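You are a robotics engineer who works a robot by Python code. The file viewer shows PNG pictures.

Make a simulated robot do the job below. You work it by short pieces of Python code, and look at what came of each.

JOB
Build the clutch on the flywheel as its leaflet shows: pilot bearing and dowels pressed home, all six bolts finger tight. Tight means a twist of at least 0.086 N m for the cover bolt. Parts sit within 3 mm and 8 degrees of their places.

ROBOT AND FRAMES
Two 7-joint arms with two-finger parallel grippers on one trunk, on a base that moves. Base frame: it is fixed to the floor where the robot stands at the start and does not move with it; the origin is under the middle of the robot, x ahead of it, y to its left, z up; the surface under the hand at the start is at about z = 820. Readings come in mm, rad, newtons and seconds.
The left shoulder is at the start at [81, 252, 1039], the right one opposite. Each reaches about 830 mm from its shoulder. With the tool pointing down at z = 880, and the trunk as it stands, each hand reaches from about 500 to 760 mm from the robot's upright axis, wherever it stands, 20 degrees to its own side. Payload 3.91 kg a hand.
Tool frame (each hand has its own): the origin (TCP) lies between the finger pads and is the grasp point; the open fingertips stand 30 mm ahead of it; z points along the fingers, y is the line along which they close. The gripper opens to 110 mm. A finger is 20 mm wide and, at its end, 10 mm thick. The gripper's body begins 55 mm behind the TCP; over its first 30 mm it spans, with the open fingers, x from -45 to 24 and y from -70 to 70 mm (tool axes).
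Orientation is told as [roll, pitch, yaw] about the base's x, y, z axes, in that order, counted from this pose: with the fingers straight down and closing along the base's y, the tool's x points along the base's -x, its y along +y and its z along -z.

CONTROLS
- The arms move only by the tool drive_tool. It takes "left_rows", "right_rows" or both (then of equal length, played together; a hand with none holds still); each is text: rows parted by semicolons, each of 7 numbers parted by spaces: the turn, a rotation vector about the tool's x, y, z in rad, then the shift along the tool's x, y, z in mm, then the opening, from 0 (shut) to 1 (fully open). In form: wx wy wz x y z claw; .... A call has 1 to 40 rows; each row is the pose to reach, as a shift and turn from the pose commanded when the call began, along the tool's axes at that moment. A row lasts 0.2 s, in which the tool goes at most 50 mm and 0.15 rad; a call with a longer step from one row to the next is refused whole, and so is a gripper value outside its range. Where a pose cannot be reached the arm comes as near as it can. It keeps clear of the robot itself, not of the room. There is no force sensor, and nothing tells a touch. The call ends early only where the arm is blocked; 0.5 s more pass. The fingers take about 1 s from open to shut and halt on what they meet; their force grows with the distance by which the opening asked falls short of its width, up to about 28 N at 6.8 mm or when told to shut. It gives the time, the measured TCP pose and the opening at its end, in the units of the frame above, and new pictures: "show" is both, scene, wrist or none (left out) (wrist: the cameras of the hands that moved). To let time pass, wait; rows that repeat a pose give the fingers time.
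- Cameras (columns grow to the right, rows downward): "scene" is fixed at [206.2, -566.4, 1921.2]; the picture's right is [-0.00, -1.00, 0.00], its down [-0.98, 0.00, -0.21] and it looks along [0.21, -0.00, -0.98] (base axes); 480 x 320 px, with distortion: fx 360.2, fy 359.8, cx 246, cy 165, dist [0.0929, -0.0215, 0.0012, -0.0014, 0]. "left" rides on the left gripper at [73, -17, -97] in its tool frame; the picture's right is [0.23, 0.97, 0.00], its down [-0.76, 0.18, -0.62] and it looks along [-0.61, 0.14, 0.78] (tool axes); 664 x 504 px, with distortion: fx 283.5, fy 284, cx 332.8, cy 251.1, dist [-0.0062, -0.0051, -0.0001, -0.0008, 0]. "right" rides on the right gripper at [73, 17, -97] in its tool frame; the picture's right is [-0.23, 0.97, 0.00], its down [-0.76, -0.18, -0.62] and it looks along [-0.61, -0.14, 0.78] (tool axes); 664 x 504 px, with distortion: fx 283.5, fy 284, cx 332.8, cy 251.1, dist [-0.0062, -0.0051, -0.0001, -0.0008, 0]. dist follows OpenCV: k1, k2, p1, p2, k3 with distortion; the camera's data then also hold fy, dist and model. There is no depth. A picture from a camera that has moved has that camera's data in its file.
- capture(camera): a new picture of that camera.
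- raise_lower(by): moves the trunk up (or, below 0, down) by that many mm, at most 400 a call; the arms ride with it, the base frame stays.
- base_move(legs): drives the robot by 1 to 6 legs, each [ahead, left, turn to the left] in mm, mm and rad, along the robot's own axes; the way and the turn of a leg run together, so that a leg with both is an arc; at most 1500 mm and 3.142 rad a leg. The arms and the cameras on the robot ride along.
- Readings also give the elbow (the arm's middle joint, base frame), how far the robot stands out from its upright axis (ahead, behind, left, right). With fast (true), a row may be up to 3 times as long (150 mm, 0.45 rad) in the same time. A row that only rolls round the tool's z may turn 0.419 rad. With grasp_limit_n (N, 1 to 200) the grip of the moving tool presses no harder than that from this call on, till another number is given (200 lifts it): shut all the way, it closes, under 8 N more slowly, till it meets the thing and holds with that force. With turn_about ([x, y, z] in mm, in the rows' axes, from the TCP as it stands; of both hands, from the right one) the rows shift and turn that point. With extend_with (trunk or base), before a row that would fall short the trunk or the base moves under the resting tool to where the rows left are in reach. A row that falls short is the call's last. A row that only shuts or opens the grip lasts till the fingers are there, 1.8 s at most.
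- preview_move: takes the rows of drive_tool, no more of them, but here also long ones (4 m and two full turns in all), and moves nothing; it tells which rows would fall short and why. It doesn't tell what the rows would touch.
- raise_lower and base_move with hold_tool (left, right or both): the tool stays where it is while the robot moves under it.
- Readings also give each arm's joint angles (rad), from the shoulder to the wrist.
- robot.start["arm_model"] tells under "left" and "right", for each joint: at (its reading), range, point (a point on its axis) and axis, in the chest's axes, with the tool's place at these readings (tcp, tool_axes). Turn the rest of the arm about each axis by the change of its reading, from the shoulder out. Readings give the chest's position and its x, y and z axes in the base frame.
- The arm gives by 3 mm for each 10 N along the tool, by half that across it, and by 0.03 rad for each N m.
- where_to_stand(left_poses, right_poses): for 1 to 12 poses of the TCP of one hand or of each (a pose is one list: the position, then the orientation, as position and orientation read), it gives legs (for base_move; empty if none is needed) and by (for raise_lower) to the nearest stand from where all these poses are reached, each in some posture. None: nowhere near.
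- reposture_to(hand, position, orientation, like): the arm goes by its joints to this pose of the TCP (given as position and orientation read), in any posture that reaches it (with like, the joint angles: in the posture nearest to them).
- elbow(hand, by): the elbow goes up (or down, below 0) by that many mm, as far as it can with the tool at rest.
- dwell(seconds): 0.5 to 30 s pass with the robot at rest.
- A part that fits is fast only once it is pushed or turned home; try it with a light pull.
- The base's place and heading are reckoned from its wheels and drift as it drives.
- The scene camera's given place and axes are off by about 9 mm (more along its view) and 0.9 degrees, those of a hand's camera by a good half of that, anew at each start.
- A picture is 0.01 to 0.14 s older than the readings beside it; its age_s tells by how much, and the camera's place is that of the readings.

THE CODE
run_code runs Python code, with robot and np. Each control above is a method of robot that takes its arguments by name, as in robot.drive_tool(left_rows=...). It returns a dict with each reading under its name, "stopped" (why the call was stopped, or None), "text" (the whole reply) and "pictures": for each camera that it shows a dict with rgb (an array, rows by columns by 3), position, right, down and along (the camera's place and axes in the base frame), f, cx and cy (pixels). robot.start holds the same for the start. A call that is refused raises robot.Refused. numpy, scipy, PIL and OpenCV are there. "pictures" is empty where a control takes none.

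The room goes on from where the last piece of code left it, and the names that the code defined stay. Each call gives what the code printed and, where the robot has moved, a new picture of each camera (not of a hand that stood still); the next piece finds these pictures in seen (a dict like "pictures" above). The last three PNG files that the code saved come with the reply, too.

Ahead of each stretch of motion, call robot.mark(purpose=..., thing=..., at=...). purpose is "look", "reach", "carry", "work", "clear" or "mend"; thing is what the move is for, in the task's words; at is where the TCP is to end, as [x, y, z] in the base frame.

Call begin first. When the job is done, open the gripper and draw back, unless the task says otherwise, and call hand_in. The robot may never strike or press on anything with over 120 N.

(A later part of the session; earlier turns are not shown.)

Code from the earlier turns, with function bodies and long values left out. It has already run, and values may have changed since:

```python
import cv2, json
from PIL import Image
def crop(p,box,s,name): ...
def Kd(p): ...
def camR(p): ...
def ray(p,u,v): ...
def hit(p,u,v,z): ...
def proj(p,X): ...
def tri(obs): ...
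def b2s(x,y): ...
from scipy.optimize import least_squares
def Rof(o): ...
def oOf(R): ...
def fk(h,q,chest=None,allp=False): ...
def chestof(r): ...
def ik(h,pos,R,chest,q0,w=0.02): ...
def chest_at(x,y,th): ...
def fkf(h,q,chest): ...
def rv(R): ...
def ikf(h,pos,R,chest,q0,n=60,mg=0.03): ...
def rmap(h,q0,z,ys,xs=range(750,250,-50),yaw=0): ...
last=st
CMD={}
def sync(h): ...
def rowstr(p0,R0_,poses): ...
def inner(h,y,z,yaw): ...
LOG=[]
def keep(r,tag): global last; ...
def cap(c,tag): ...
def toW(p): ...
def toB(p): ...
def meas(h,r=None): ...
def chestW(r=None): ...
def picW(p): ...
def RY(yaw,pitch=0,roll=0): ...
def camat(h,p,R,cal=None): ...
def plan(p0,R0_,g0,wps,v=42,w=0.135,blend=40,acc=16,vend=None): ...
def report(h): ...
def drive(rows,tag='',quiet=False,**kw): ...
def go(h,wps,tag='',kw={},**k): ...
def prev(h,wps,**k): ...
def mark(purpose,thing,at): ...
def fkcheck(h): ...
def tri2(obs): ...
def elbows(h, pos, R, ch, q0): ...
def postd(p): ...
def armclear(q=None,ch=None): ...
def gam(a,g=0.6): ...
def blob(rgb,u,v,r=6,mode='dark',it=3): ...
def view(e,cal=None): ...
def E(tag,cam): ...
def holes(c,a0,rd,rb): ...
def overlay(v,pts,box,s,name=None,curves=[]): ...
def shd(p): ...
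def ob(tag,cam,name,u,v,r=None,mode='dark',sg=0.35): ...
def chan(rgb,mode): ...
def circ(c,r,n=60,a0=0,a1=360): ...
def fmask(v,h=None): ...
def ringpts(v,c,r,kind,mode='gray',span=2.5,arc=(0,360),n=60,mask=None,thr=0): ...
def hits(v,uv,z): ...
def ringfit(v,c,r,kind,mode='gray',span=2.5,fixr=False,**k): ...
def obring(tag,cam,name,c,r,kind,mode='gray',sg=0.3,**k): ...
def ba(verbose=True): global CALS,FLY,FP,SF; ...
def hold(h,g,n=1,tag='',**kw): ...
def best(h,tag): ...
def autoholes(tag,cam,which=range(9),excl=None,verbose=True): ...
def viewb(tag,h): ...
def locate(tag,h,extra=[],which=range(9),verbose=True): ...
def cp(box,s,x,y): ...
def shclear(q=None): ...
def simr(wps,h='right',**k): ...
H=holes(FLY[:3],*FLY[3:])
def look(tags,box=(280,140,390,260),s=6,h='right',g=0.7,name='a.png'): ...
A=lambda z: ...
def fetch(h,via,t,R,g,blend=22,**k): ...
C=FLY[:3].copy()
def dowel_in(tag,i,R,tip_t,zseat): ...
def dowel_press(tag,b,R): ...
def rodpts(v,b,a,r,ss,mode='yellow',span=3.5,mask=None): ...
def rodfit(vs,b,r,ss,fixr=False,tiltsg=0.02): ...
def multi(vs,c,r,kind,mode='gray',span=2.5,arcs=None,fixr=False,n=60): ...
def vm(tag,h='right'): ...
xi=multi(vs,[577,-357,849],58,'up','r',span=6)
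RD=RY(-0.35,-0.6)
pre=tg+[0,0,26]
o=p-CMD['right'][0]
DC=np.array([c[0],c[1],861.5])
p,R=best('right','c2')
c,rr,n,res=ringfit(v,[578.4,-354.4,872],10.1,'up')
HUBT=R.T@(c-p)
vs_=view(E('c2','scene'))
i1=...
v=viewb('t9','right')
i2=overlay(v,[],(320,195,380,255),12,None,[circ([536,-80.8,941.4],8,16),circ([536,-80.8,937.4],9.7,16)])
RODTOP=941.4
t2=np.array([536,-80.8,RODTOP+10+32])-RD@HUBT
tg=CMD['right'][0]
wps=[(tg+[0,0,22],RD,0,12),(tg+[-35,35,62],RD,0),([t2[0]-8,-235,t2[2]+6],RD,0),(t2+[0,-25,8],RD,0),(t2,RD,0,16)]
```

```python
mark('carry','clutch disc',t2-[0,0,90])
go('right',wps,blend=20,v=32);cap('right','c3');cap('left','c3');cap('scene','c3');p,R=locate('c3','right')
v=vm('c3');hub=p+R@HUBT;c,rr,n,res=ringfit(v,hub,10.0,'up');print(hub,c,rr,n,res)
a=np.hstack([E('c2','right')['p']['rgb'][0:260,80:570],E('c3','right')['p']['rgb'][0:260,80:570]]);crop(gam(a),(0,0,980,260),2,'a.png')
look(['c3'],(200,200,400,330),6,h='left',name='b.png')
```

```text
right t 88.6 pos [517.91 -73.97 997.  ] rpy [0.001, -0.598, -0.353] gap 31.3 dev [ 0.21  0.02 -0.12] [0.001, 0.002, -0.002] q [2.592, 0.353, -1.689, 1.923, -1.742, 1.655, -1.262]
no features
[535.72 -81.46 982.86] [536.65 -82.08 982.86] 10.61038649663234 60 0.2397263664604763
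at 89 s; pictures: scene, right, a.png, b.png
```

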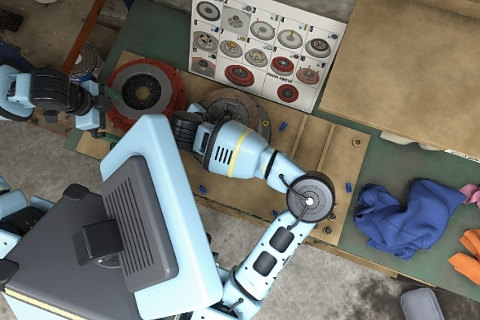

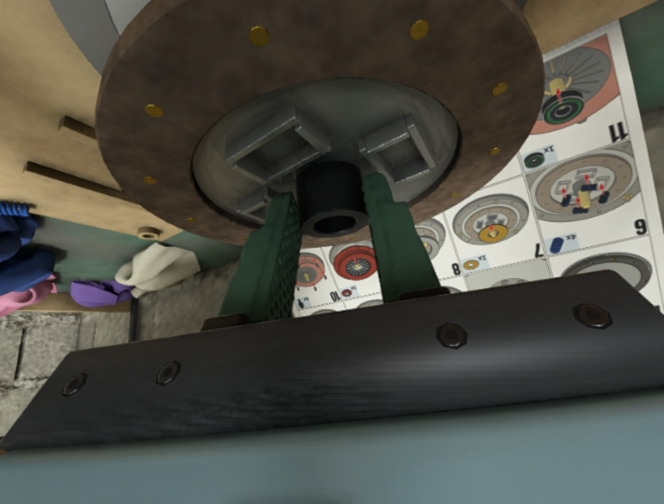

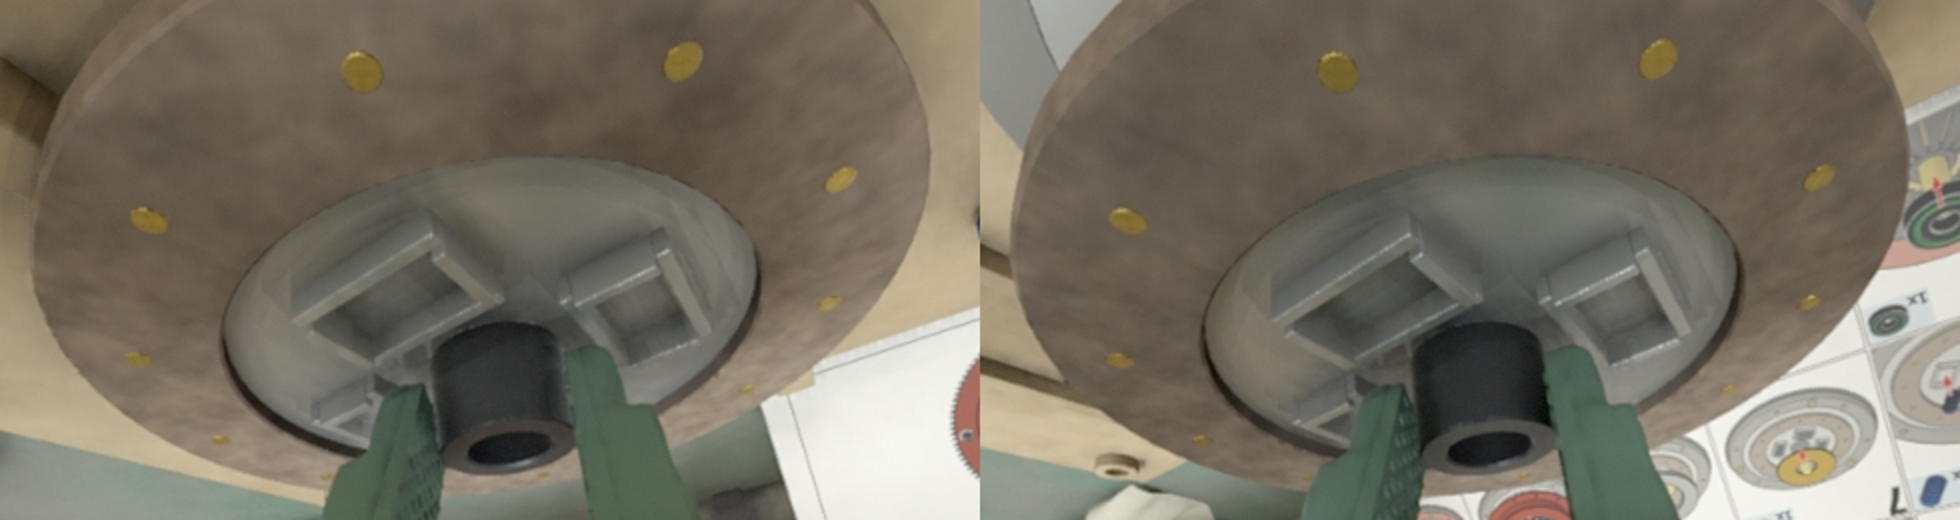

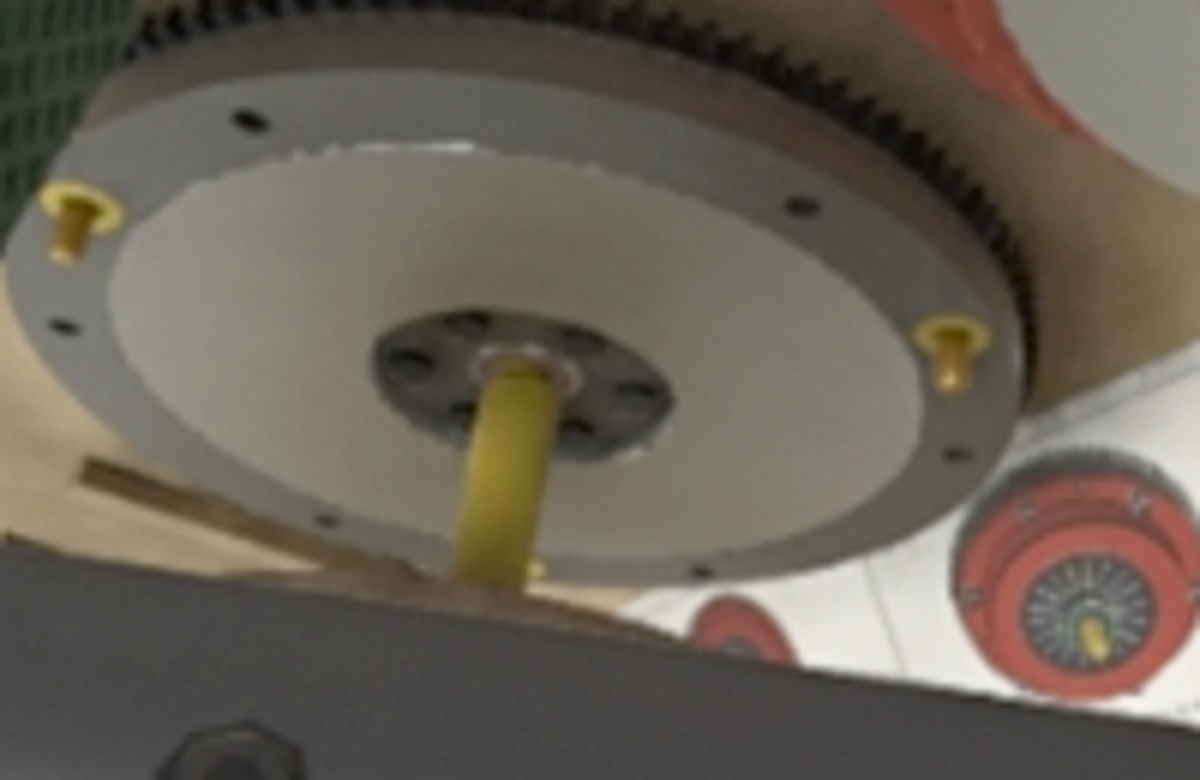

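```python
b=CMD['right'][0]+[0.3,0.4,0];mark('work','clutch disc',b-[0,0,88])
go('right',[(b-[0,0,8],RD,0,7),(b-[0,0,17],RD,0,3)],acc=4,blend=1)
cap('right','c4');cap('left','c4');view(E('c4','right'));print(E('c4','right')['pose'][0]-CMD['right'][0])
a=np.hstack([E('c3','right')['p']['rgb'][0:260,80:570],E('c4','right')['p']['rgb'][0:260,80:570]]);crop(gam(a),(0,0,980,260),2,'a.png')
```

```text
right t 90.2 pos [519.57 -74.42 979.6 ] rpy [0.003, -0.596, -0.35] gap 31.3 dev [ 1.57 -0.83 -0.52] [0.004, 0.003, 0.002] q [2.566, 0.349, -1.709, 1.936, -1.773, 1.639, -1.239]
[ 0.84 -0.42 -0.47]
at 90 s; pictures: scene, right, a.png
```

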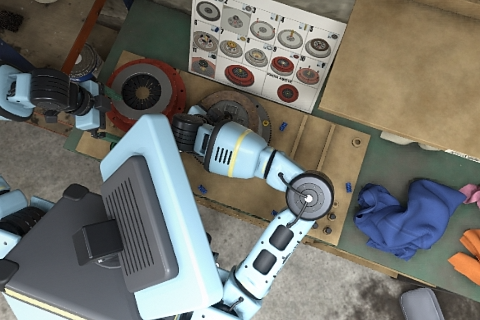

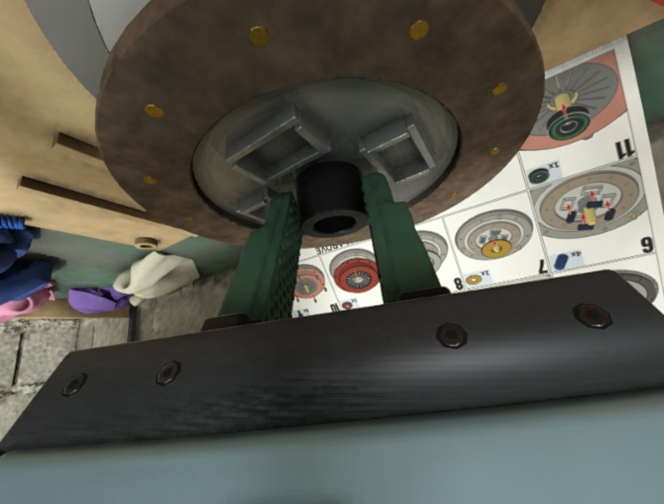

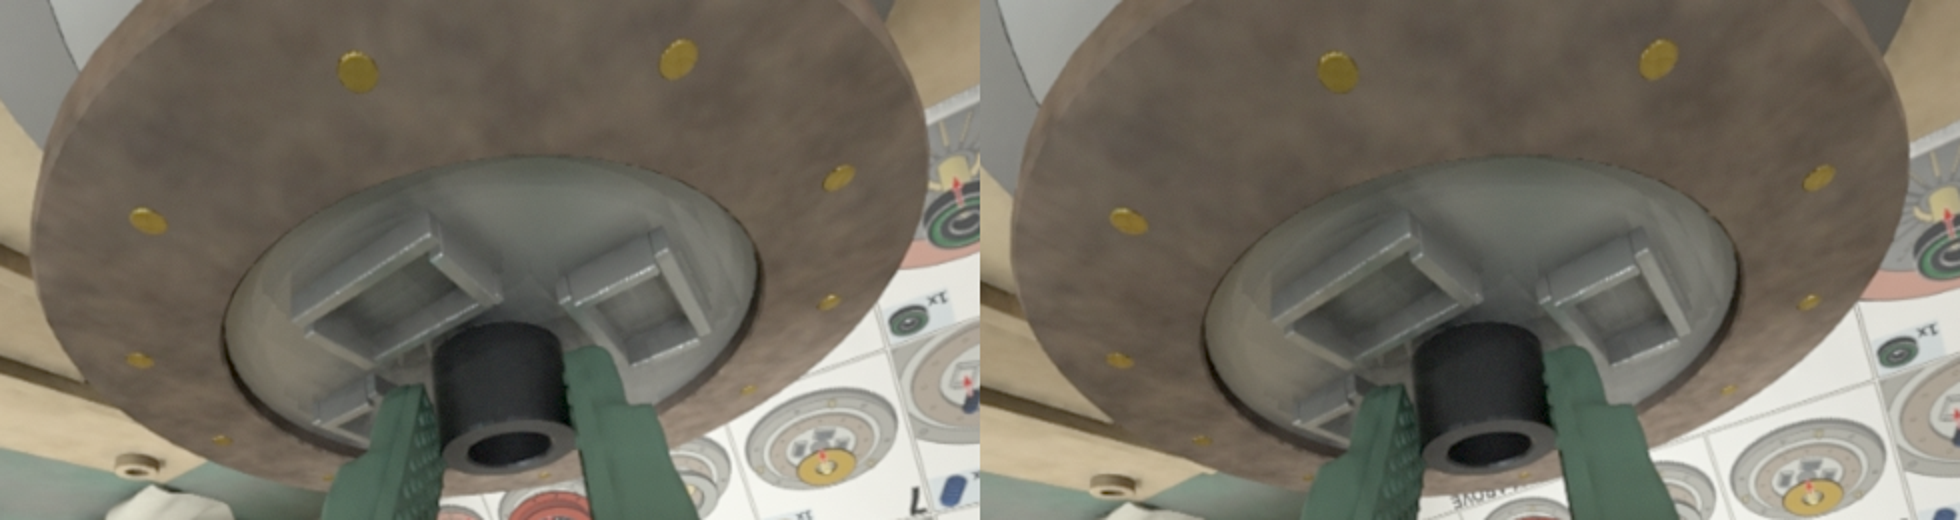

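```python
b2=b+[-0.3,0.2,0]
go('right',[(b2-[0,0,30],RD,0,8),(b2-[0,0,80],RD,0,14),(b2-[0,0,90.5],RD,0,4)],acc=5,blend=1)
cap('right','c5');cap('left','c5');p,R=locate('c5','right');print(p+R@HUBT)
a=np.hstack([E('c4','right')['p']['rgb'][0:320,80:570],E('c5','right')['p']['rgb'][0:320,80:570]]);crop(gam(a),(0,0,980,320),2,'a.png')
look(['c5'],(200,200,400,330),6,h='left',name='b.png')
```

```text
right t 92.4 pos [517.79 -73.38 907.9 ] rpy [-0.001, -0.599, -0.35] gap 31.3 dev [0.09 0.01 1.28] [-0.0, 0.001, -0.001] q [2.449, 0.332, -1.799, 1.976, -1.916, 1.583, -1.141]
locate c5 4 pos [517.8  -72.98 907.6 ] -cmd [0.11 0.41 0.98] dx [ 0.32  0.36 -0.4 ] res 0.12
[536.1  -79.78 893.87]
at 92 s; pictures: scene, right, a.png, b.png
```

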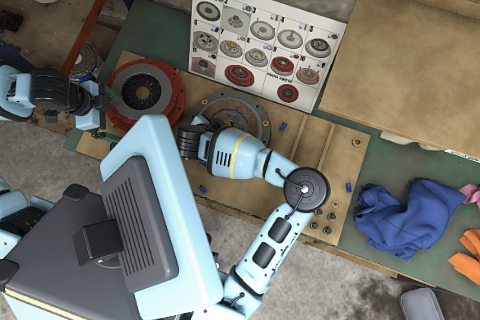

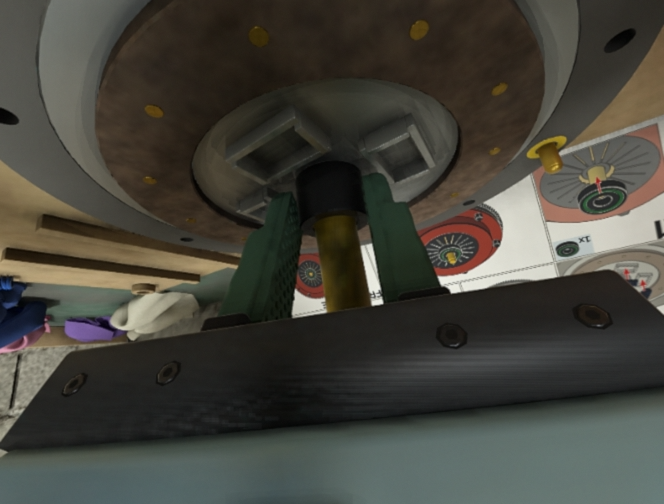

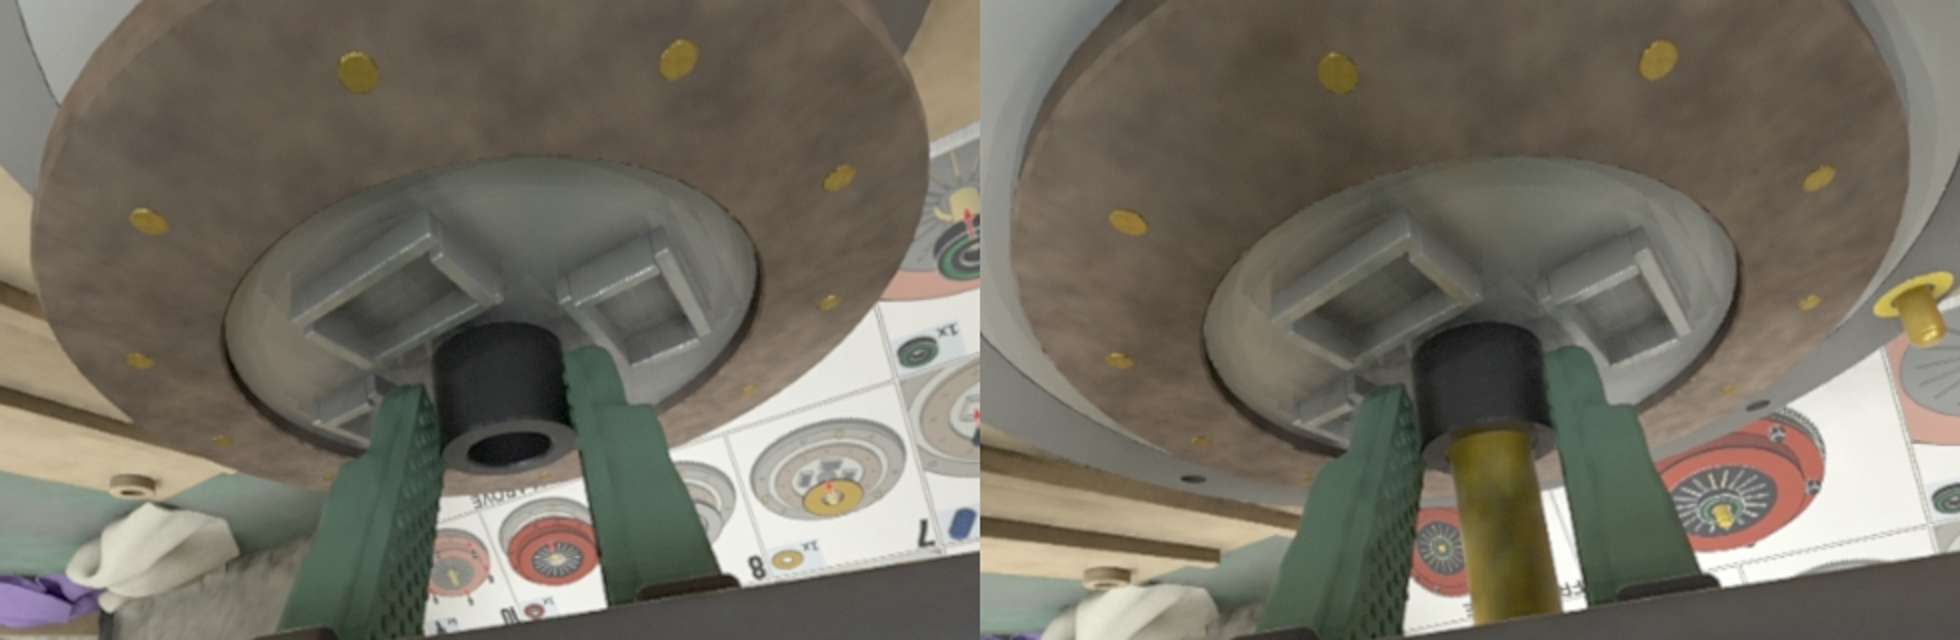

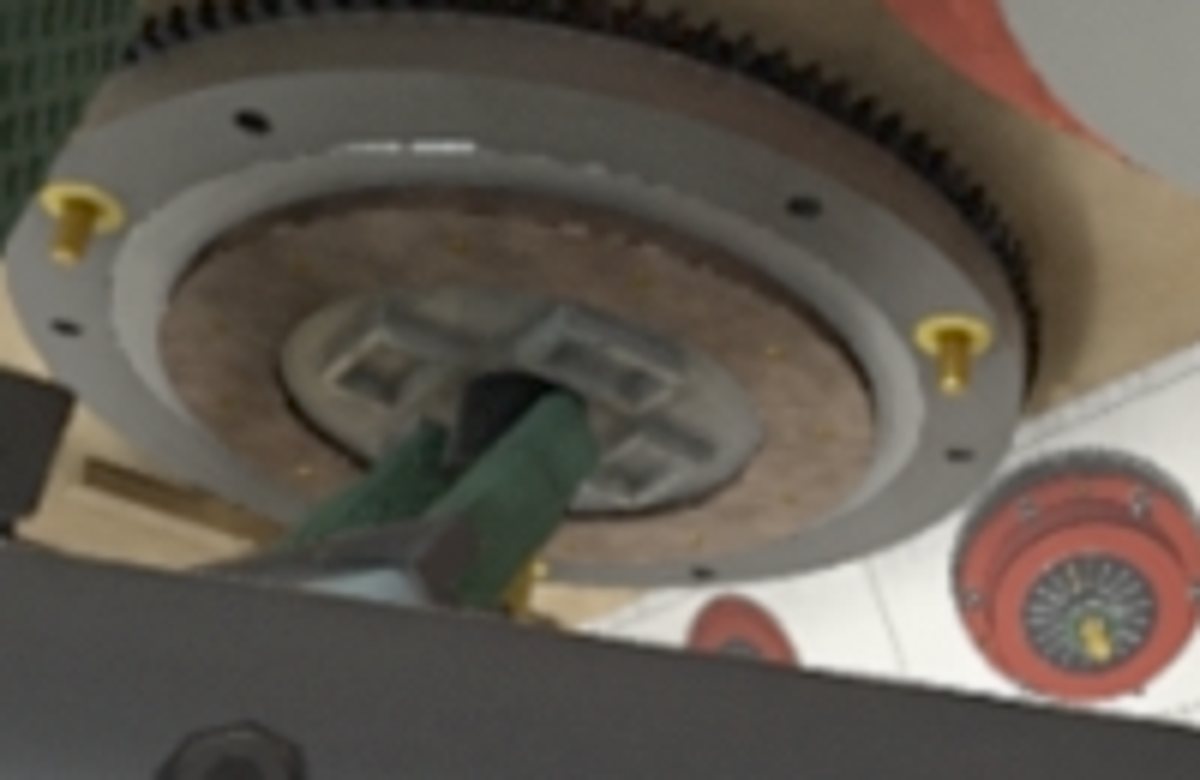

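```python
v1=viewb('c1','right');v2=viewb('c2','right');v5=viewb('c5','right')
crop(gam(v1['rgb']),(200,20,440,200),7,'a.png')
crop(gam(v5['rgb']),(210,90,450,240),7,'b.png')
def bluepts(v):
    g=v['rgb'].astype(float);m=((g[...,2]-g[...,0]>35)&(g[...,2]>g[...,1]*1.25)).astype(np.uint8)
    m=cv2.morphologyEx(m,cv2.MORPH_CLOSE,np.ones((3,3)));n,lab,stt,cen=cv2.connectedComponentsWithStats(m);return lab,stt,cen
SPR={'s1':[345,-303],'s2':[340,-68],'s3':[497,-480],'s4':[622,-236]}
for e in LOG:
    if e['cam']=='scene' or e.get('start'): continue
    v=view(e);out=[]
    for k,c in SPR.items():
        X=np.array([*c,840.]);Xc=(X-v['position'])@camR(v)
        if Xc[2]<30 or np.hypot(*Xc[:2])/Xc[2]>1.5: continue
        u=proj(v,X)[0]
        if 15<u[0]<650 and 15<u[1]<300 and not fmask(v,e['cam'])[int(u[1]),int(u[0])]: out.append((k,int(np.linalg.norm(Xc))))
    if out: print(e['tag'],e['cam'],out)
```

```text
b1 right [('s1', 400), ('s2', 493), ('s3', 463), ('s4', 538)]
b1 left [('s2', 375)]
park left [('s4', 472)]
park2 left [('s2', 415)]
p1 right [('s3', 347)]
p4 right [('s4', 281)]
p4 left [('s2', 415)]
p5 right [('s4', 253)]
p6 right [('s4', 250)]
p7 right [('s4', 248)]
p8 right [('s4', 248)]
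p9 right [('s4', 247)]
p10 right [('s4', 247)]
d0a right [('s3', 229)]
d1b right [('s3', 197)]
d1c right [('s4', 338)]
d1c1 right [('s4', 329)]
d2b right [('s3', 188)]
d2c right [('s3', 411)]
t3 right [('s4', 314)]
t3 left [('s2', 414)]
t4 right [('s4', 307)]
t4 left [('s2', 415)]
t5 right [('s4', 307)]
t5 left [('s2', 415)]
t6 right [('s4', 306)]
t6 left [('s2', 415)]
t7 right [('s4', 304)]
t7 left [('s2', 415)]
t8 right [('s4', 304)]
t9 right [('s3', 501), ('s4', 357)]
t9 left [('s2', 414)]
c1 right [('s4', 197)]
c2 right [('s4', 186)]
c3 right [('s4', 350)]
c3 left [('s2', 415)]
c4 right [('s4', 340)]
c4 left [('s2', 415)]
c5 right [('s4', 310)]
c5 left [('s2', 414)]
at 92 s; pictures: a.png, b.png
```

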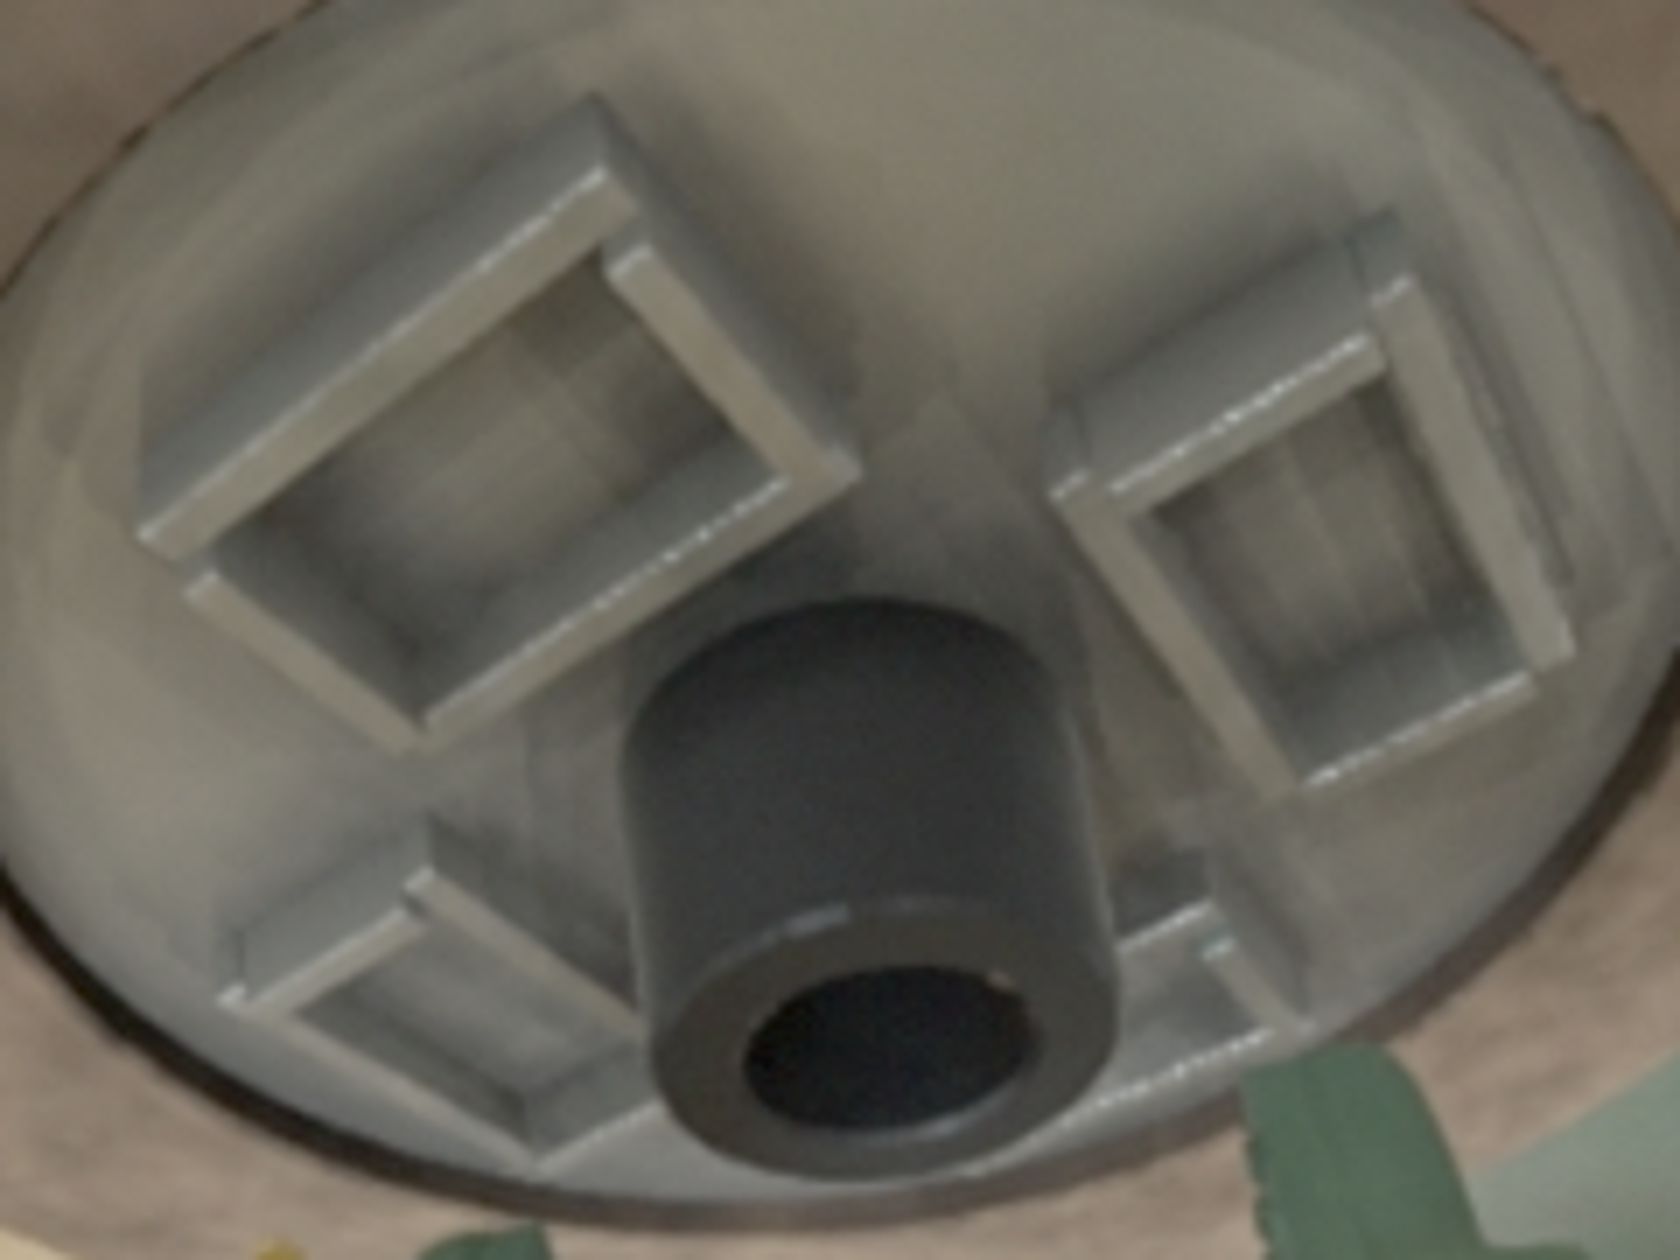

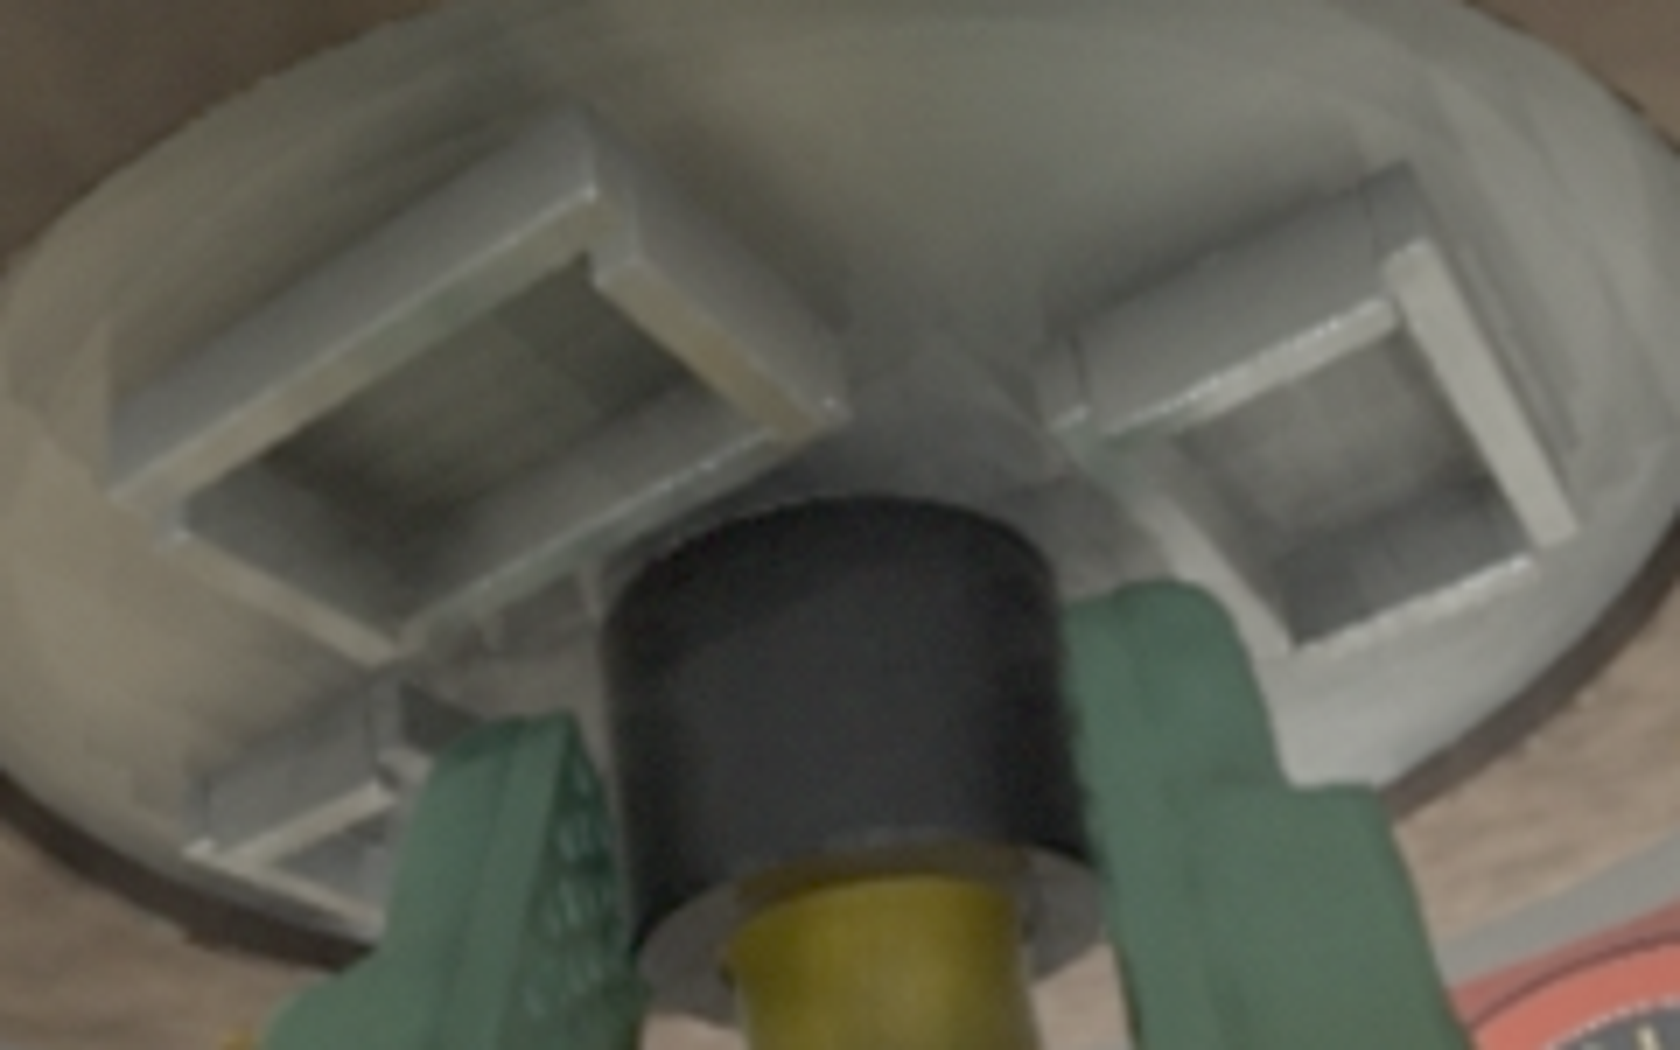

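```python
def wcorner(c,th,k,rr,t): 
    a=th+k*np.pi/2;return np.array([c[0]+rr*np.cos(a)-t*np.sin(a),c[1]+rr*np.sin(a)+t*np.cos(a),c[2]])
o1=[(0,1,-1,603,172),(0,1,1,137,538),(0,0,-1,862,468),(3,1,1,1411,280),(3,1,-1,1577,655),(3,0,1,1050,494),(1,0,-1,431,872),(1,1,-1,218,998),(2,0,1,1212,902)]
o5=[(0,1,-1,595,187),(0,1,1,108,494),(0,0,-1,850,412),(3,1,1,1424,242),(3,1,-1,1579,535),(3,0,1,1054,426),(1,1,-1,187,851)]
def f(x):
    r=[]
    for v,oo,bx,c,th in((v1,o1,(200,20),[x[0],x[1],x[2]],x[3]),(v5,o5,(210,90),[x[4],x[5],x[2]+22.0],x[6])):
        for k,o,s_,u,w in oo: r+=list(proj(v,wcorner(c,th,k,x[7+o],s_*x[9]))[0]-cp(bx,7,u,w))
    return np.r_[r,(x[0]-578.2)*1,(x[1]+354.3)*1]
s=least_squares(f,[578,-354,855,np.pi,536,-81,np.pi,25,48,19]);print(s.x,np.degrees(s.x[[3,6]]),np.abs(s.fun).max());WIN=s.x
print('inner wall faces',[ (hit(v1,*cp((200,20),7,u,w),WIN[2])[:2]-WIN[:2]).round(1) for u,w in[(606,262),(213,545),(785,482),(428,722)]], 'base',hit(v1,*cp((200,20),7,592,92),WIN[2]-7)[:2]-WIN[:2],hit(v1,*cp((200,20),7,603,172),WIN[2])[:2]-WIN[:2])
def cyl(x,n=24):
    a=np.array([np.cos(x[2]),np.sin(x[2]),0]);b=np.array([-a[1],a[0],0]);t=np.linspace(0,2*np.pi,n,endpoint=False)
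    ring=x[4]*(np.cos(t)[:,None]*b+np.sin(t)[:,None]*[0,0,1]);c=np.array([x[0],x[1],x[5]])
    return np.r_[c+ring+a*x[3]/2,c+ring-a*x[3]/2]
DIRS=np.c_[np.cos(np.arange(24)*np.pi/12),np.sin(np.arange(24)*np.pi/12)]
def bluesup(v,X):
    u=proj(v,X)[0];lab,stt,cen=bluepts(v);d=np.linalg.norm(cen-u,axis=1);d[0]=1e9;d[stt[:,4]<25]=1e9;i=int(np.argmin(d))
    x0,y0,w,h=stt[i,:4];x0=max(x0-3,0);y0=max(y0-3,0);g=cv2.resize(v['rgb'][y0:y0+h+6,x0:x0+w+6],None,fx=4,fy=4,interpolation=cv2.INTER_CUBIC).astype(float)
    m=(g[...,2]-g[...,0]>0.22*(g[...,2]+g[...,0]))&(g[...,2]>g[...,1]*1.15)&(g[...,2]>25);m=cv2.morphologyEx(m.astype(np.uint8),cv2.MORPH_OPEN,np.ones((3,3)))
    yy,xx=np.nonzero(m);P=np.c_[(xx+.5)/4-.5+x0,(yy+.5)/4-.5+y0];return (P@DIRS.T).max(0)
def springfit(vs,x0,free=(0,1,2),zb=832.3,verbose=True):
    x0=np.array(x0,float);S=[bluesup(v,[x0[0],x0[1],zb+8]) for v in vs];free=list(free)
    def full(y):
        x=np.r_[x0[:5],0];x[free]=y;x[5]=zb+x[4];return x
    def f(y): return np.concatenate([((proj(v,cyl(full(y)))@DIRS.T).max(0)-s_) for v,s_ in zip(vs,S)])
    b=min((least_squares(f,(x0+[0,0,a,0,0])[free],loss='soft_l1',f_scale=.7) for a in(0,1,2)),key=lambda s:s.cost);x=full(b.x);x[2]=(x[2]+np.pi/2)%np.pi-np.pi/2
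    if verbose: print('spring',x,'deg %.1f'%np.degrees(x[2]),'res %.2f'%np.sqrt((b.fun**2).mean()))
    return x
SP={}
SP['s4']=springfit([viewb(t,'right') for t in('c1','c2','p4','p5')],[622,-236,0,30,8],(0,1,2,3,4))
SP['s2']=springfit([viewb('b1','right'),viewb('b1','left')],[340,-68,1.2,30,8],(0,1,2,3,4))
SP['s1']=springfit([viewb('b1','right')],[345,-303,1.5,*SP['s4'][3:5]])
SP['s3']=springfit([viewb('b1','right'),viewb('d0a','right')],[497,-480,0.4,*SP['s4'][3:5]])
ims=[]
for k,t in(('s4','c2'),('s4','p5'),('s3','d0a'),('s1','b1')):
    v=viewb(t,'right');u=proj(v,[*SP[k][:2],840])[0].astype(int);u=np.clip(u,45,[618,400]);ims.append(overlay(v,[],(u[0]-45,u[1]-45,u[0]+45,u[1]+45),5,None,[cyl(SP[k])]))
Image.fromarray(np.hstack(ims)).save('a.png')
```

```text
[ 578.09 -354.14  853.88    3.16  534.91  -78.97    3.17   25.51   47.68   17.17] [181.09 181.5 ] 0.8202126857424616
inner wall faces [array([-44.3,  13.3]), array([-44.5, -15.3]), array([-28.,  13.]), array([-27.1, -15.6])] base [-47.11  15.43] [-47.93  16.09]
spring [ 612.39 -234.68   -0.24   24.12    7.35  839.65] deg -13.6 res 1.47
spring [339.23 -72.26   1.13  25.41   6.76 839.06] deg 64.8 res 0.35
spring [ 347.58 -305.59    1.37   24.12    7.35  839.65] deg 78.5 res 0.56
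spring [ 499.48 -483.25    0.48   24.12    7.35  839.65] deg 27.5 res 0.86
at 92 s; pictures: a.png
```

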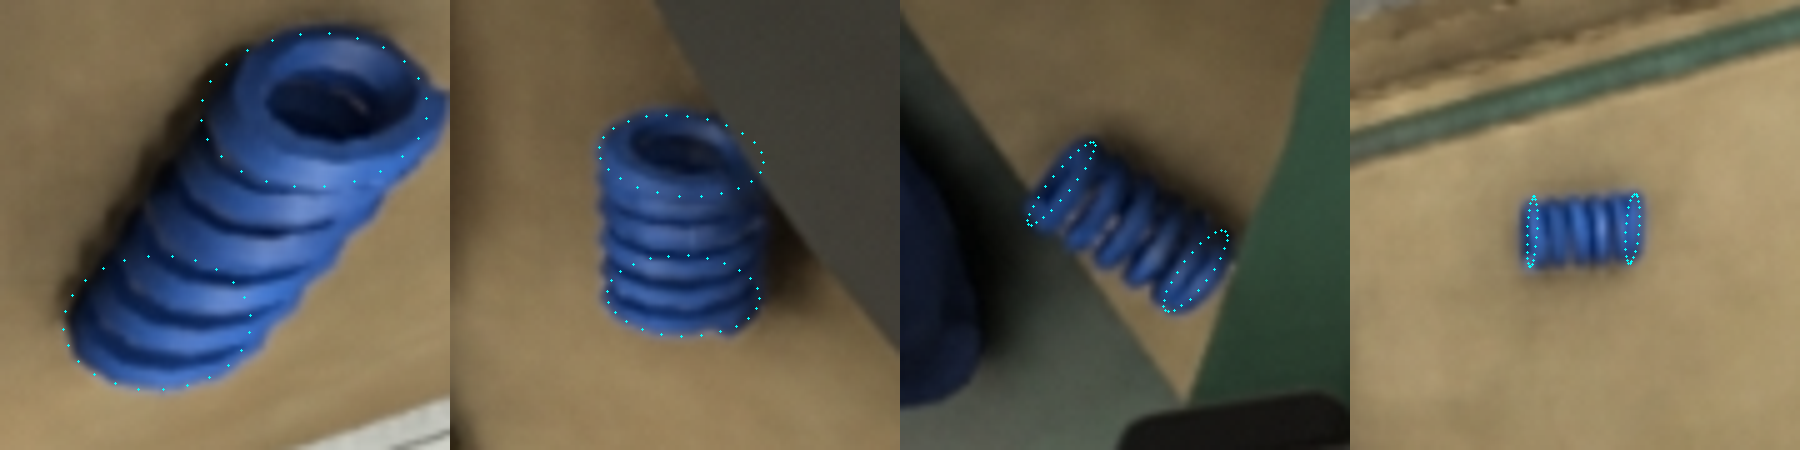

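```python
for tag,c in(('c1',[578.2,-354.2,852]),('c2',[578.2,-354.2,852]),('c5',[535.9,-80.9,874.1])):
    v=vm(tag);print(tag,ringfit(v,c,62,'up','r',span=4,mask=v['mask']))
    riv=[]
    g=chan(v['rgb'],'yellow')
    for a in range(0,360,30):
        X=np.array(c)+76*np.array([np.cos(np.radians(a+1.3)),np.sin(np.radians(a+1.3)),0]);u=proj(v,X)[0]
        if 15<u[0]<650 and 15<u[1]<215 and not v['mask'][int(u[1]),int(u[0])]:
            rr=np.linalg.norm(proj(v,X+[0,0,0])[0]-proj(v,X+6*v['right'])[0]);b_=blob(v['rgb'],*u,rr,'yellow');riv.append(hit(v,*b_,c[2]+0.3)[:2])
    riv=np.array(riv);s=least_squares(lambda x:np.hypot(*(riv-x[:2]).T)-x[2],[*c[:2],76],loss='cauchy',f_scale=.3);print(' rivets',s.x,len(riv),s.fun.round(1))
v=vm('c5');v['rgb']=gam(v['rgb']);overlay(v,[],(0,0,664,280),2.5,'a.png',[circ([535.9,-80.9,874.1],62),circ([535.9,-80.9,874.1],90),circ([535.9,-80.9,866.4],104)]);
```

```text
c1 (array([ 578.4 , -354.43,  852.  ]), np.float64(61.489150306718905), 51, 0.24563710010720285)
 rivets [ 574.97 -352.27   74.32] 7 [10.5  0.1 -0.   1.6 -0.2  0.3 -0.1]
c2 (array([ 578.87, -353.88,  852.  ]), np.float64(62.13561222505894), 50, 0.3188169085881434)
 rivets [ 580.21 -355.54   78.05] 8 [ 2.2 -0.1  2.2  0.   1.7 -0.4  0.1 -4.2]
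c5 (array([535.98, -79.88, 874.1 ]), np.float64(62.19019051017986), 49, 0.29076663934935)
 rivets [537.33 -82.07  77.53] 8 [ 0.1 -0.3  1.3  0.  -5.3  1.1 -0.1 -4.9]
at 92 s; pictures: a.png
```

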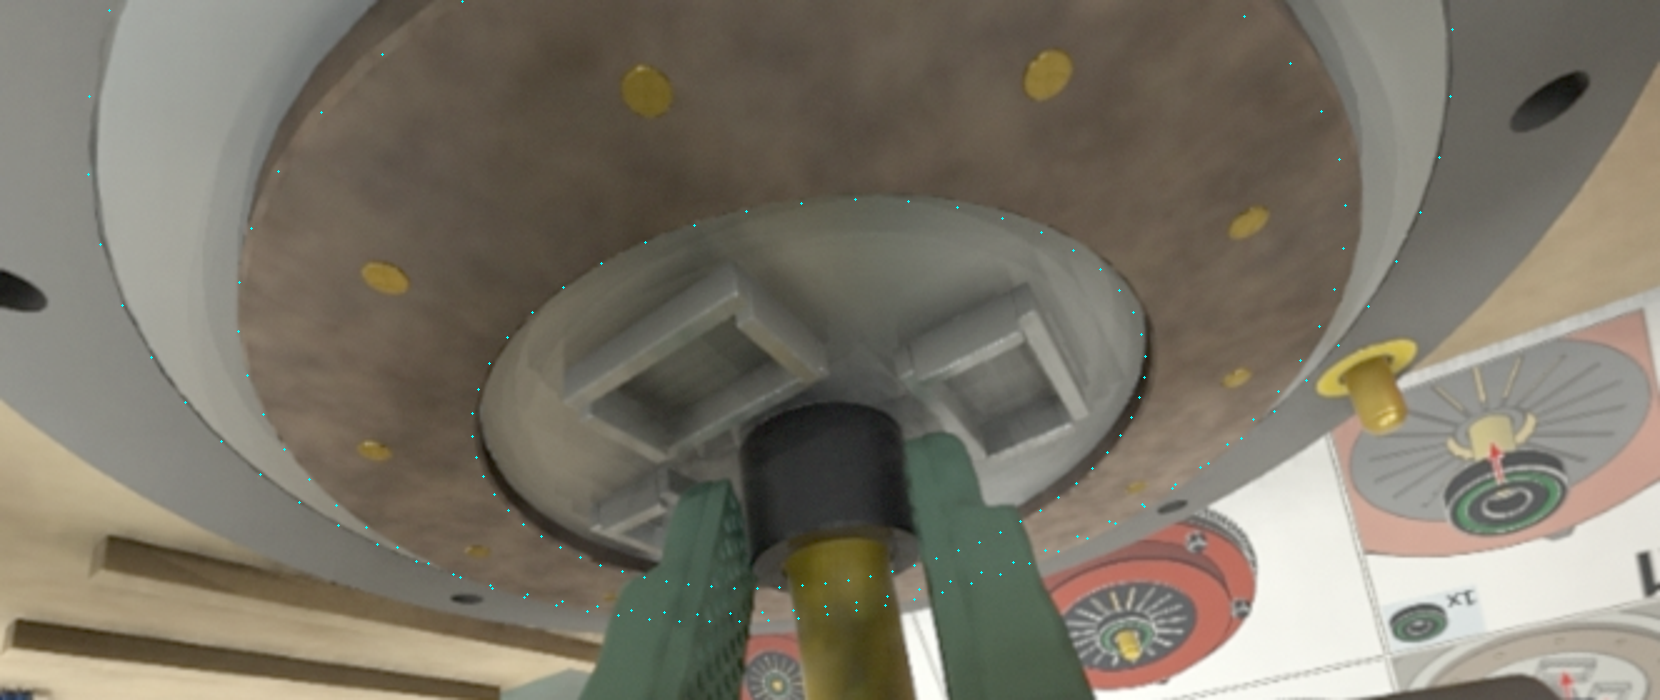

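```python
c0=CMD['right'][0]+[0,-1.0,1.0]
mark('clear','clutch disc',c0+[0,0,75])
drive({'right':[(c0,RD,0),(c0,RD,0),(c0,RD,44/110)]},quiet=True)
def sprR(ang,tilt,near):
    y=ang-np.pi/2;y+=np.pi*np.round((near-y)/np.pi);return RY(y,-tilt)
R4=sprR(SP['s4'][2],0.3,-1.8);g4=np.r_[SP['s4'][:2],839.3]-R4@[0,0,28.3]
R4p=sprR(SP['s4'][2],0.5,-1.8);pre=np.r_[SP['s4'][:2],839.3+34]-R4p@[0,0,28.3]
wps=[(c0+[-6,2,40],RD,44/110,25),(c0+[-8,-8,84],RY(-0.5,-0.55),44/110),([575,-150,975],RY(-1.3,-0.55),40/110),(pre+[0,0,20],R4p,36/110),(pre,R4p,36/110,16)]
mark('reach','damper spring',pre)
if simr(wps,blend=18)>92:
    go('right',wps,blend=18);print(shclear(),toW(last['right_elbow']));cap('right','s4a');cap('scene','s4a');cap('left','s4a');locate('s4a','right')
    x=springfit([viewb('s4a','right')],[*SP['s4'][:3],25.5,7]);v=viewb('s4a','right');overlay(v,[],(250,80,420,230),6,'a.png',[cyl(x)])
```

```text
rows 15 clear 92 ikerr 0.1 q [ 2.35  0.31 -1.85  1.14 -1.57  1.88 -0.56] q7 -1.17..-0.56 every row is in reach
right t 96.8 pos [ 615.08 -221.2   898.5 ] rpy [0.002, -0.496, -1.812] gap 36.0 dev [-0.5   0.3   0.36] [0.003, -0.003, -0.002] q [2.44, 0.286, -2.011, 1.157, -1.438, 1.789, -0.565]
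92.78479799195908 [ 398.02 -323.72 1116.  ]
locate s4a 2 pos [ 614.4  -222.01  897.88] -cmd [-1.18 -0.52 -0.26] dx [-0.17 -0.28  0.01] res 0.23
spring [ 612.55 -235.11   -0.24   25.5     7.    839.3 ] deg -13.8 res 1.00
at 97 s; pictures: scene, right, a.png
```

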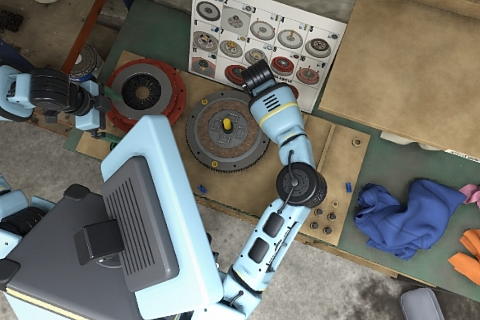

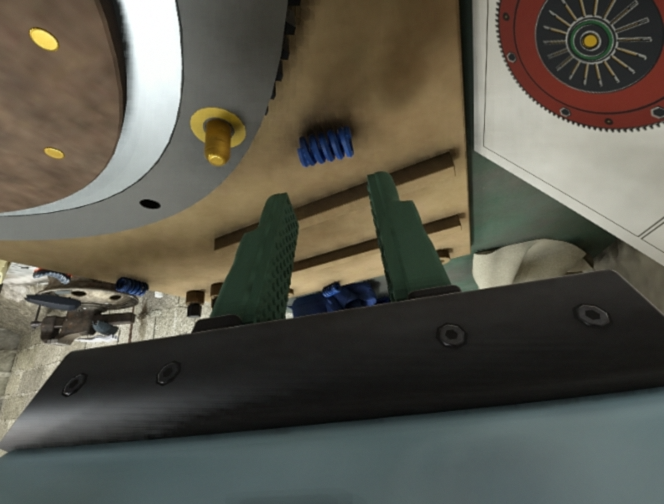

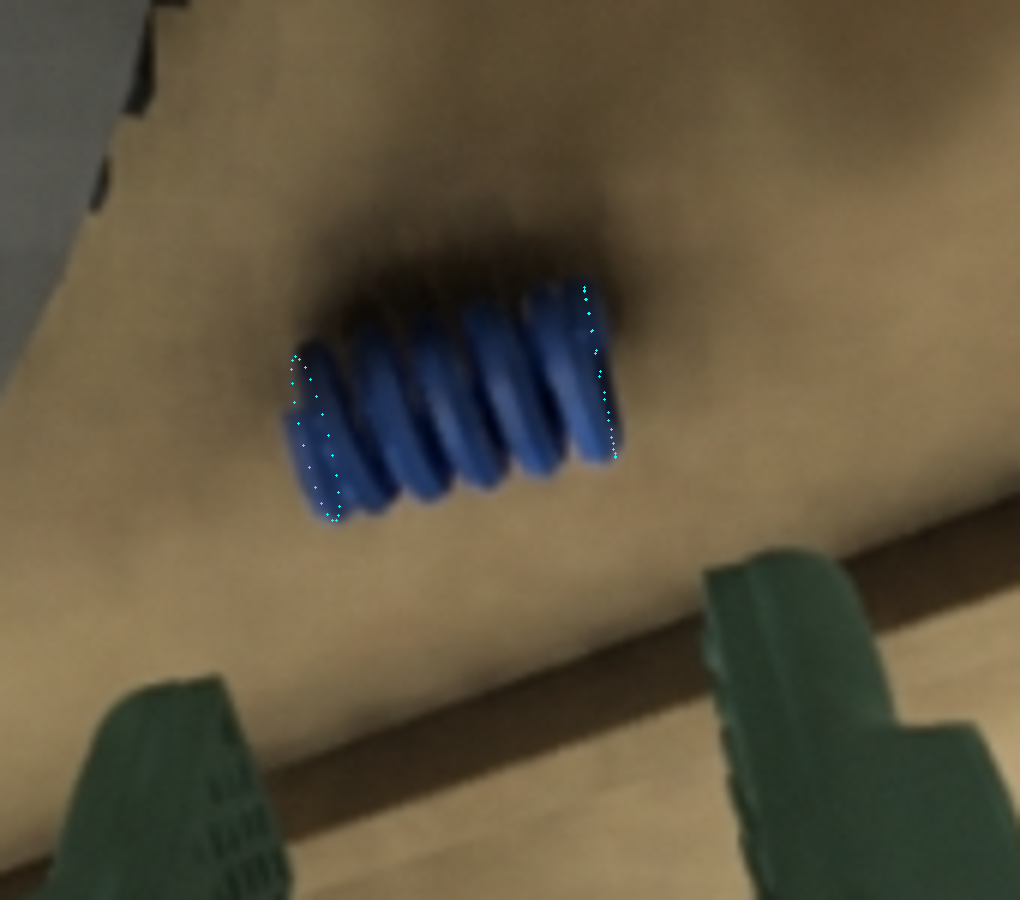

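```python
print('fly r',ringfit(viewb('d1c','right'),C,130,'abs',span=5,arc=(40,130),fixr=False))
o=best('right','s4a')[0]-CMD['right'][0]
for tl in(0.3,0.36,0.42):
    R4=sprR(x[2],tl,-1.8);g4=np.r_[x[:2],839.3]-R4@[0,0,28.0]-o
    simr([(g4,R4,.33)],v=14)
    P=g4+o+np.array([R4@[a,b,c] for a in(-10,10) for b in(-34,-18) for c in np.arange(-20,10,1.)]);P=P[(P[:,2]<867)];print(tl,np.hypot(*(P[:,:2]-C[:2]).T).min(),(g4+o+R4@[10,0,29.5])[2])
DCEN=np.array([535.9,-80.7]);DTH=np.radians(181.5)
def pocket(k): 
    a=DTH+k*np.pi/2;return np.r_[DCEN+36.6*np.array([np.cos(a),np.sin(a)]),877.0],a
Pk,a=pocket(2);RP=RY(a-3*np.pi);print(Pk,oOf(RP))
simr([(g4,R4,0),(g4+[0,8,35],R4p,0),([600,-150,935],RY(-2.4,-0.3),0),(Pk+[3,0,52],RP,0),(Pk+[0,0,28],RP,0)],blend=15)
```

```text
fly r (array([536.02, -79.59, 866.4 ]), np.float64(126.64978686975769), 38, 0.11632771576890377)
rows 3 clear 86 ikerr 0.0 q [ 2.4   0.4  -1.96  1.25 -1.42  1.63 -0.55] q7 -0.56..-0.55 every row is in reach
0.3 136.45533184781252 834.9117931996982
rows 3 clear 91 ikerr 0.0 q [ 2.4   0.37 -1.98  1.22 -1.43  1.66 -0.54] q7 -0.56..-0.54 every row is in reach
0.36 134.83317546159682 834.3734124317322
rows 3 clear 94 ikerr 0.1 q [ 2.39  0.33 -2.    1.19 -1.44  1.7  -0.54] q7 -0.56..-0.54 every row is in reach
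0.42 133.19061081770997 833.8527620589358
[572.49 -79.74 877.  ] [ 0.    0.   -3.12]
rows 14 clear 94 ikerr 0.2 q [ 2.49  0.3  -1.9   1.42 -1.22  1.41  1.01] q7 -0.56..1.01 every row is in reach
at 97 s; pictures: scene
```

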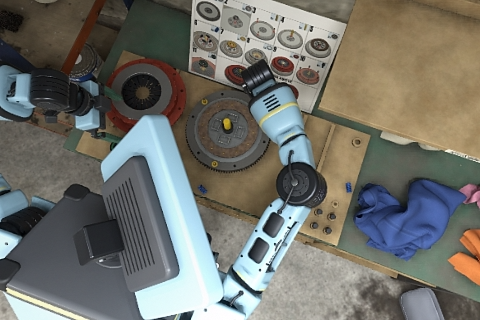

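```python
R4=sprR(x[2],0.36,-1.8);g4=np.r_[x[:2],839.5]-R4@[0,0,28.0]-o
mark('reach','damper spring',g4)
fetch('right',[],g4,R4,36/110);cap('right','s4b')
if 22<last['right_finger_gap']<29:
    mark('carry','damper spring',Pk+[0,0,29])
    go('right',[(g4+[0,2,36],R4p,0,22),([602,-165,937],RY(-2.3,-0.35),0),(Pk+[3,0,56],RP,0),(Pk+[0,0,44],RP,0,14)],blend=14)
    cap('right','s4c');locate('s4c','right')
    look(['s4b','s4c'],(250,130,420,270),5)
```

```text
right t 98.4 pos [ 617.38 -224.5   865.1 ] rpy [0.002, -0.362, -1.809] gap 26.8 dev [ 1.31  0.51 -0.86] [-0.002, -0.001, 0.003] q [2.393, 0.37, -1.974, 1.225, -1.442, 1.663, -0.545]
right t 101.9 pos [572.35 -80.03 920.4 ] rpy [0.0, -0.001, -3.114] gap 26.8 dev [-0.13 -0.29 -0.6 ] [-0.0, 0.001, 0.001] q [2.52, 0.297, -1.897, 1.41, -1.192, 1.426, 1.0]
locate s4c 5 pos [571.2  -79.67 920.19] -cmd [-1.29  0.07 -0.81] dx [-0.35  0.31 -0.08] res 0.17
at 102 s; pictures: scene, right, a.png
```

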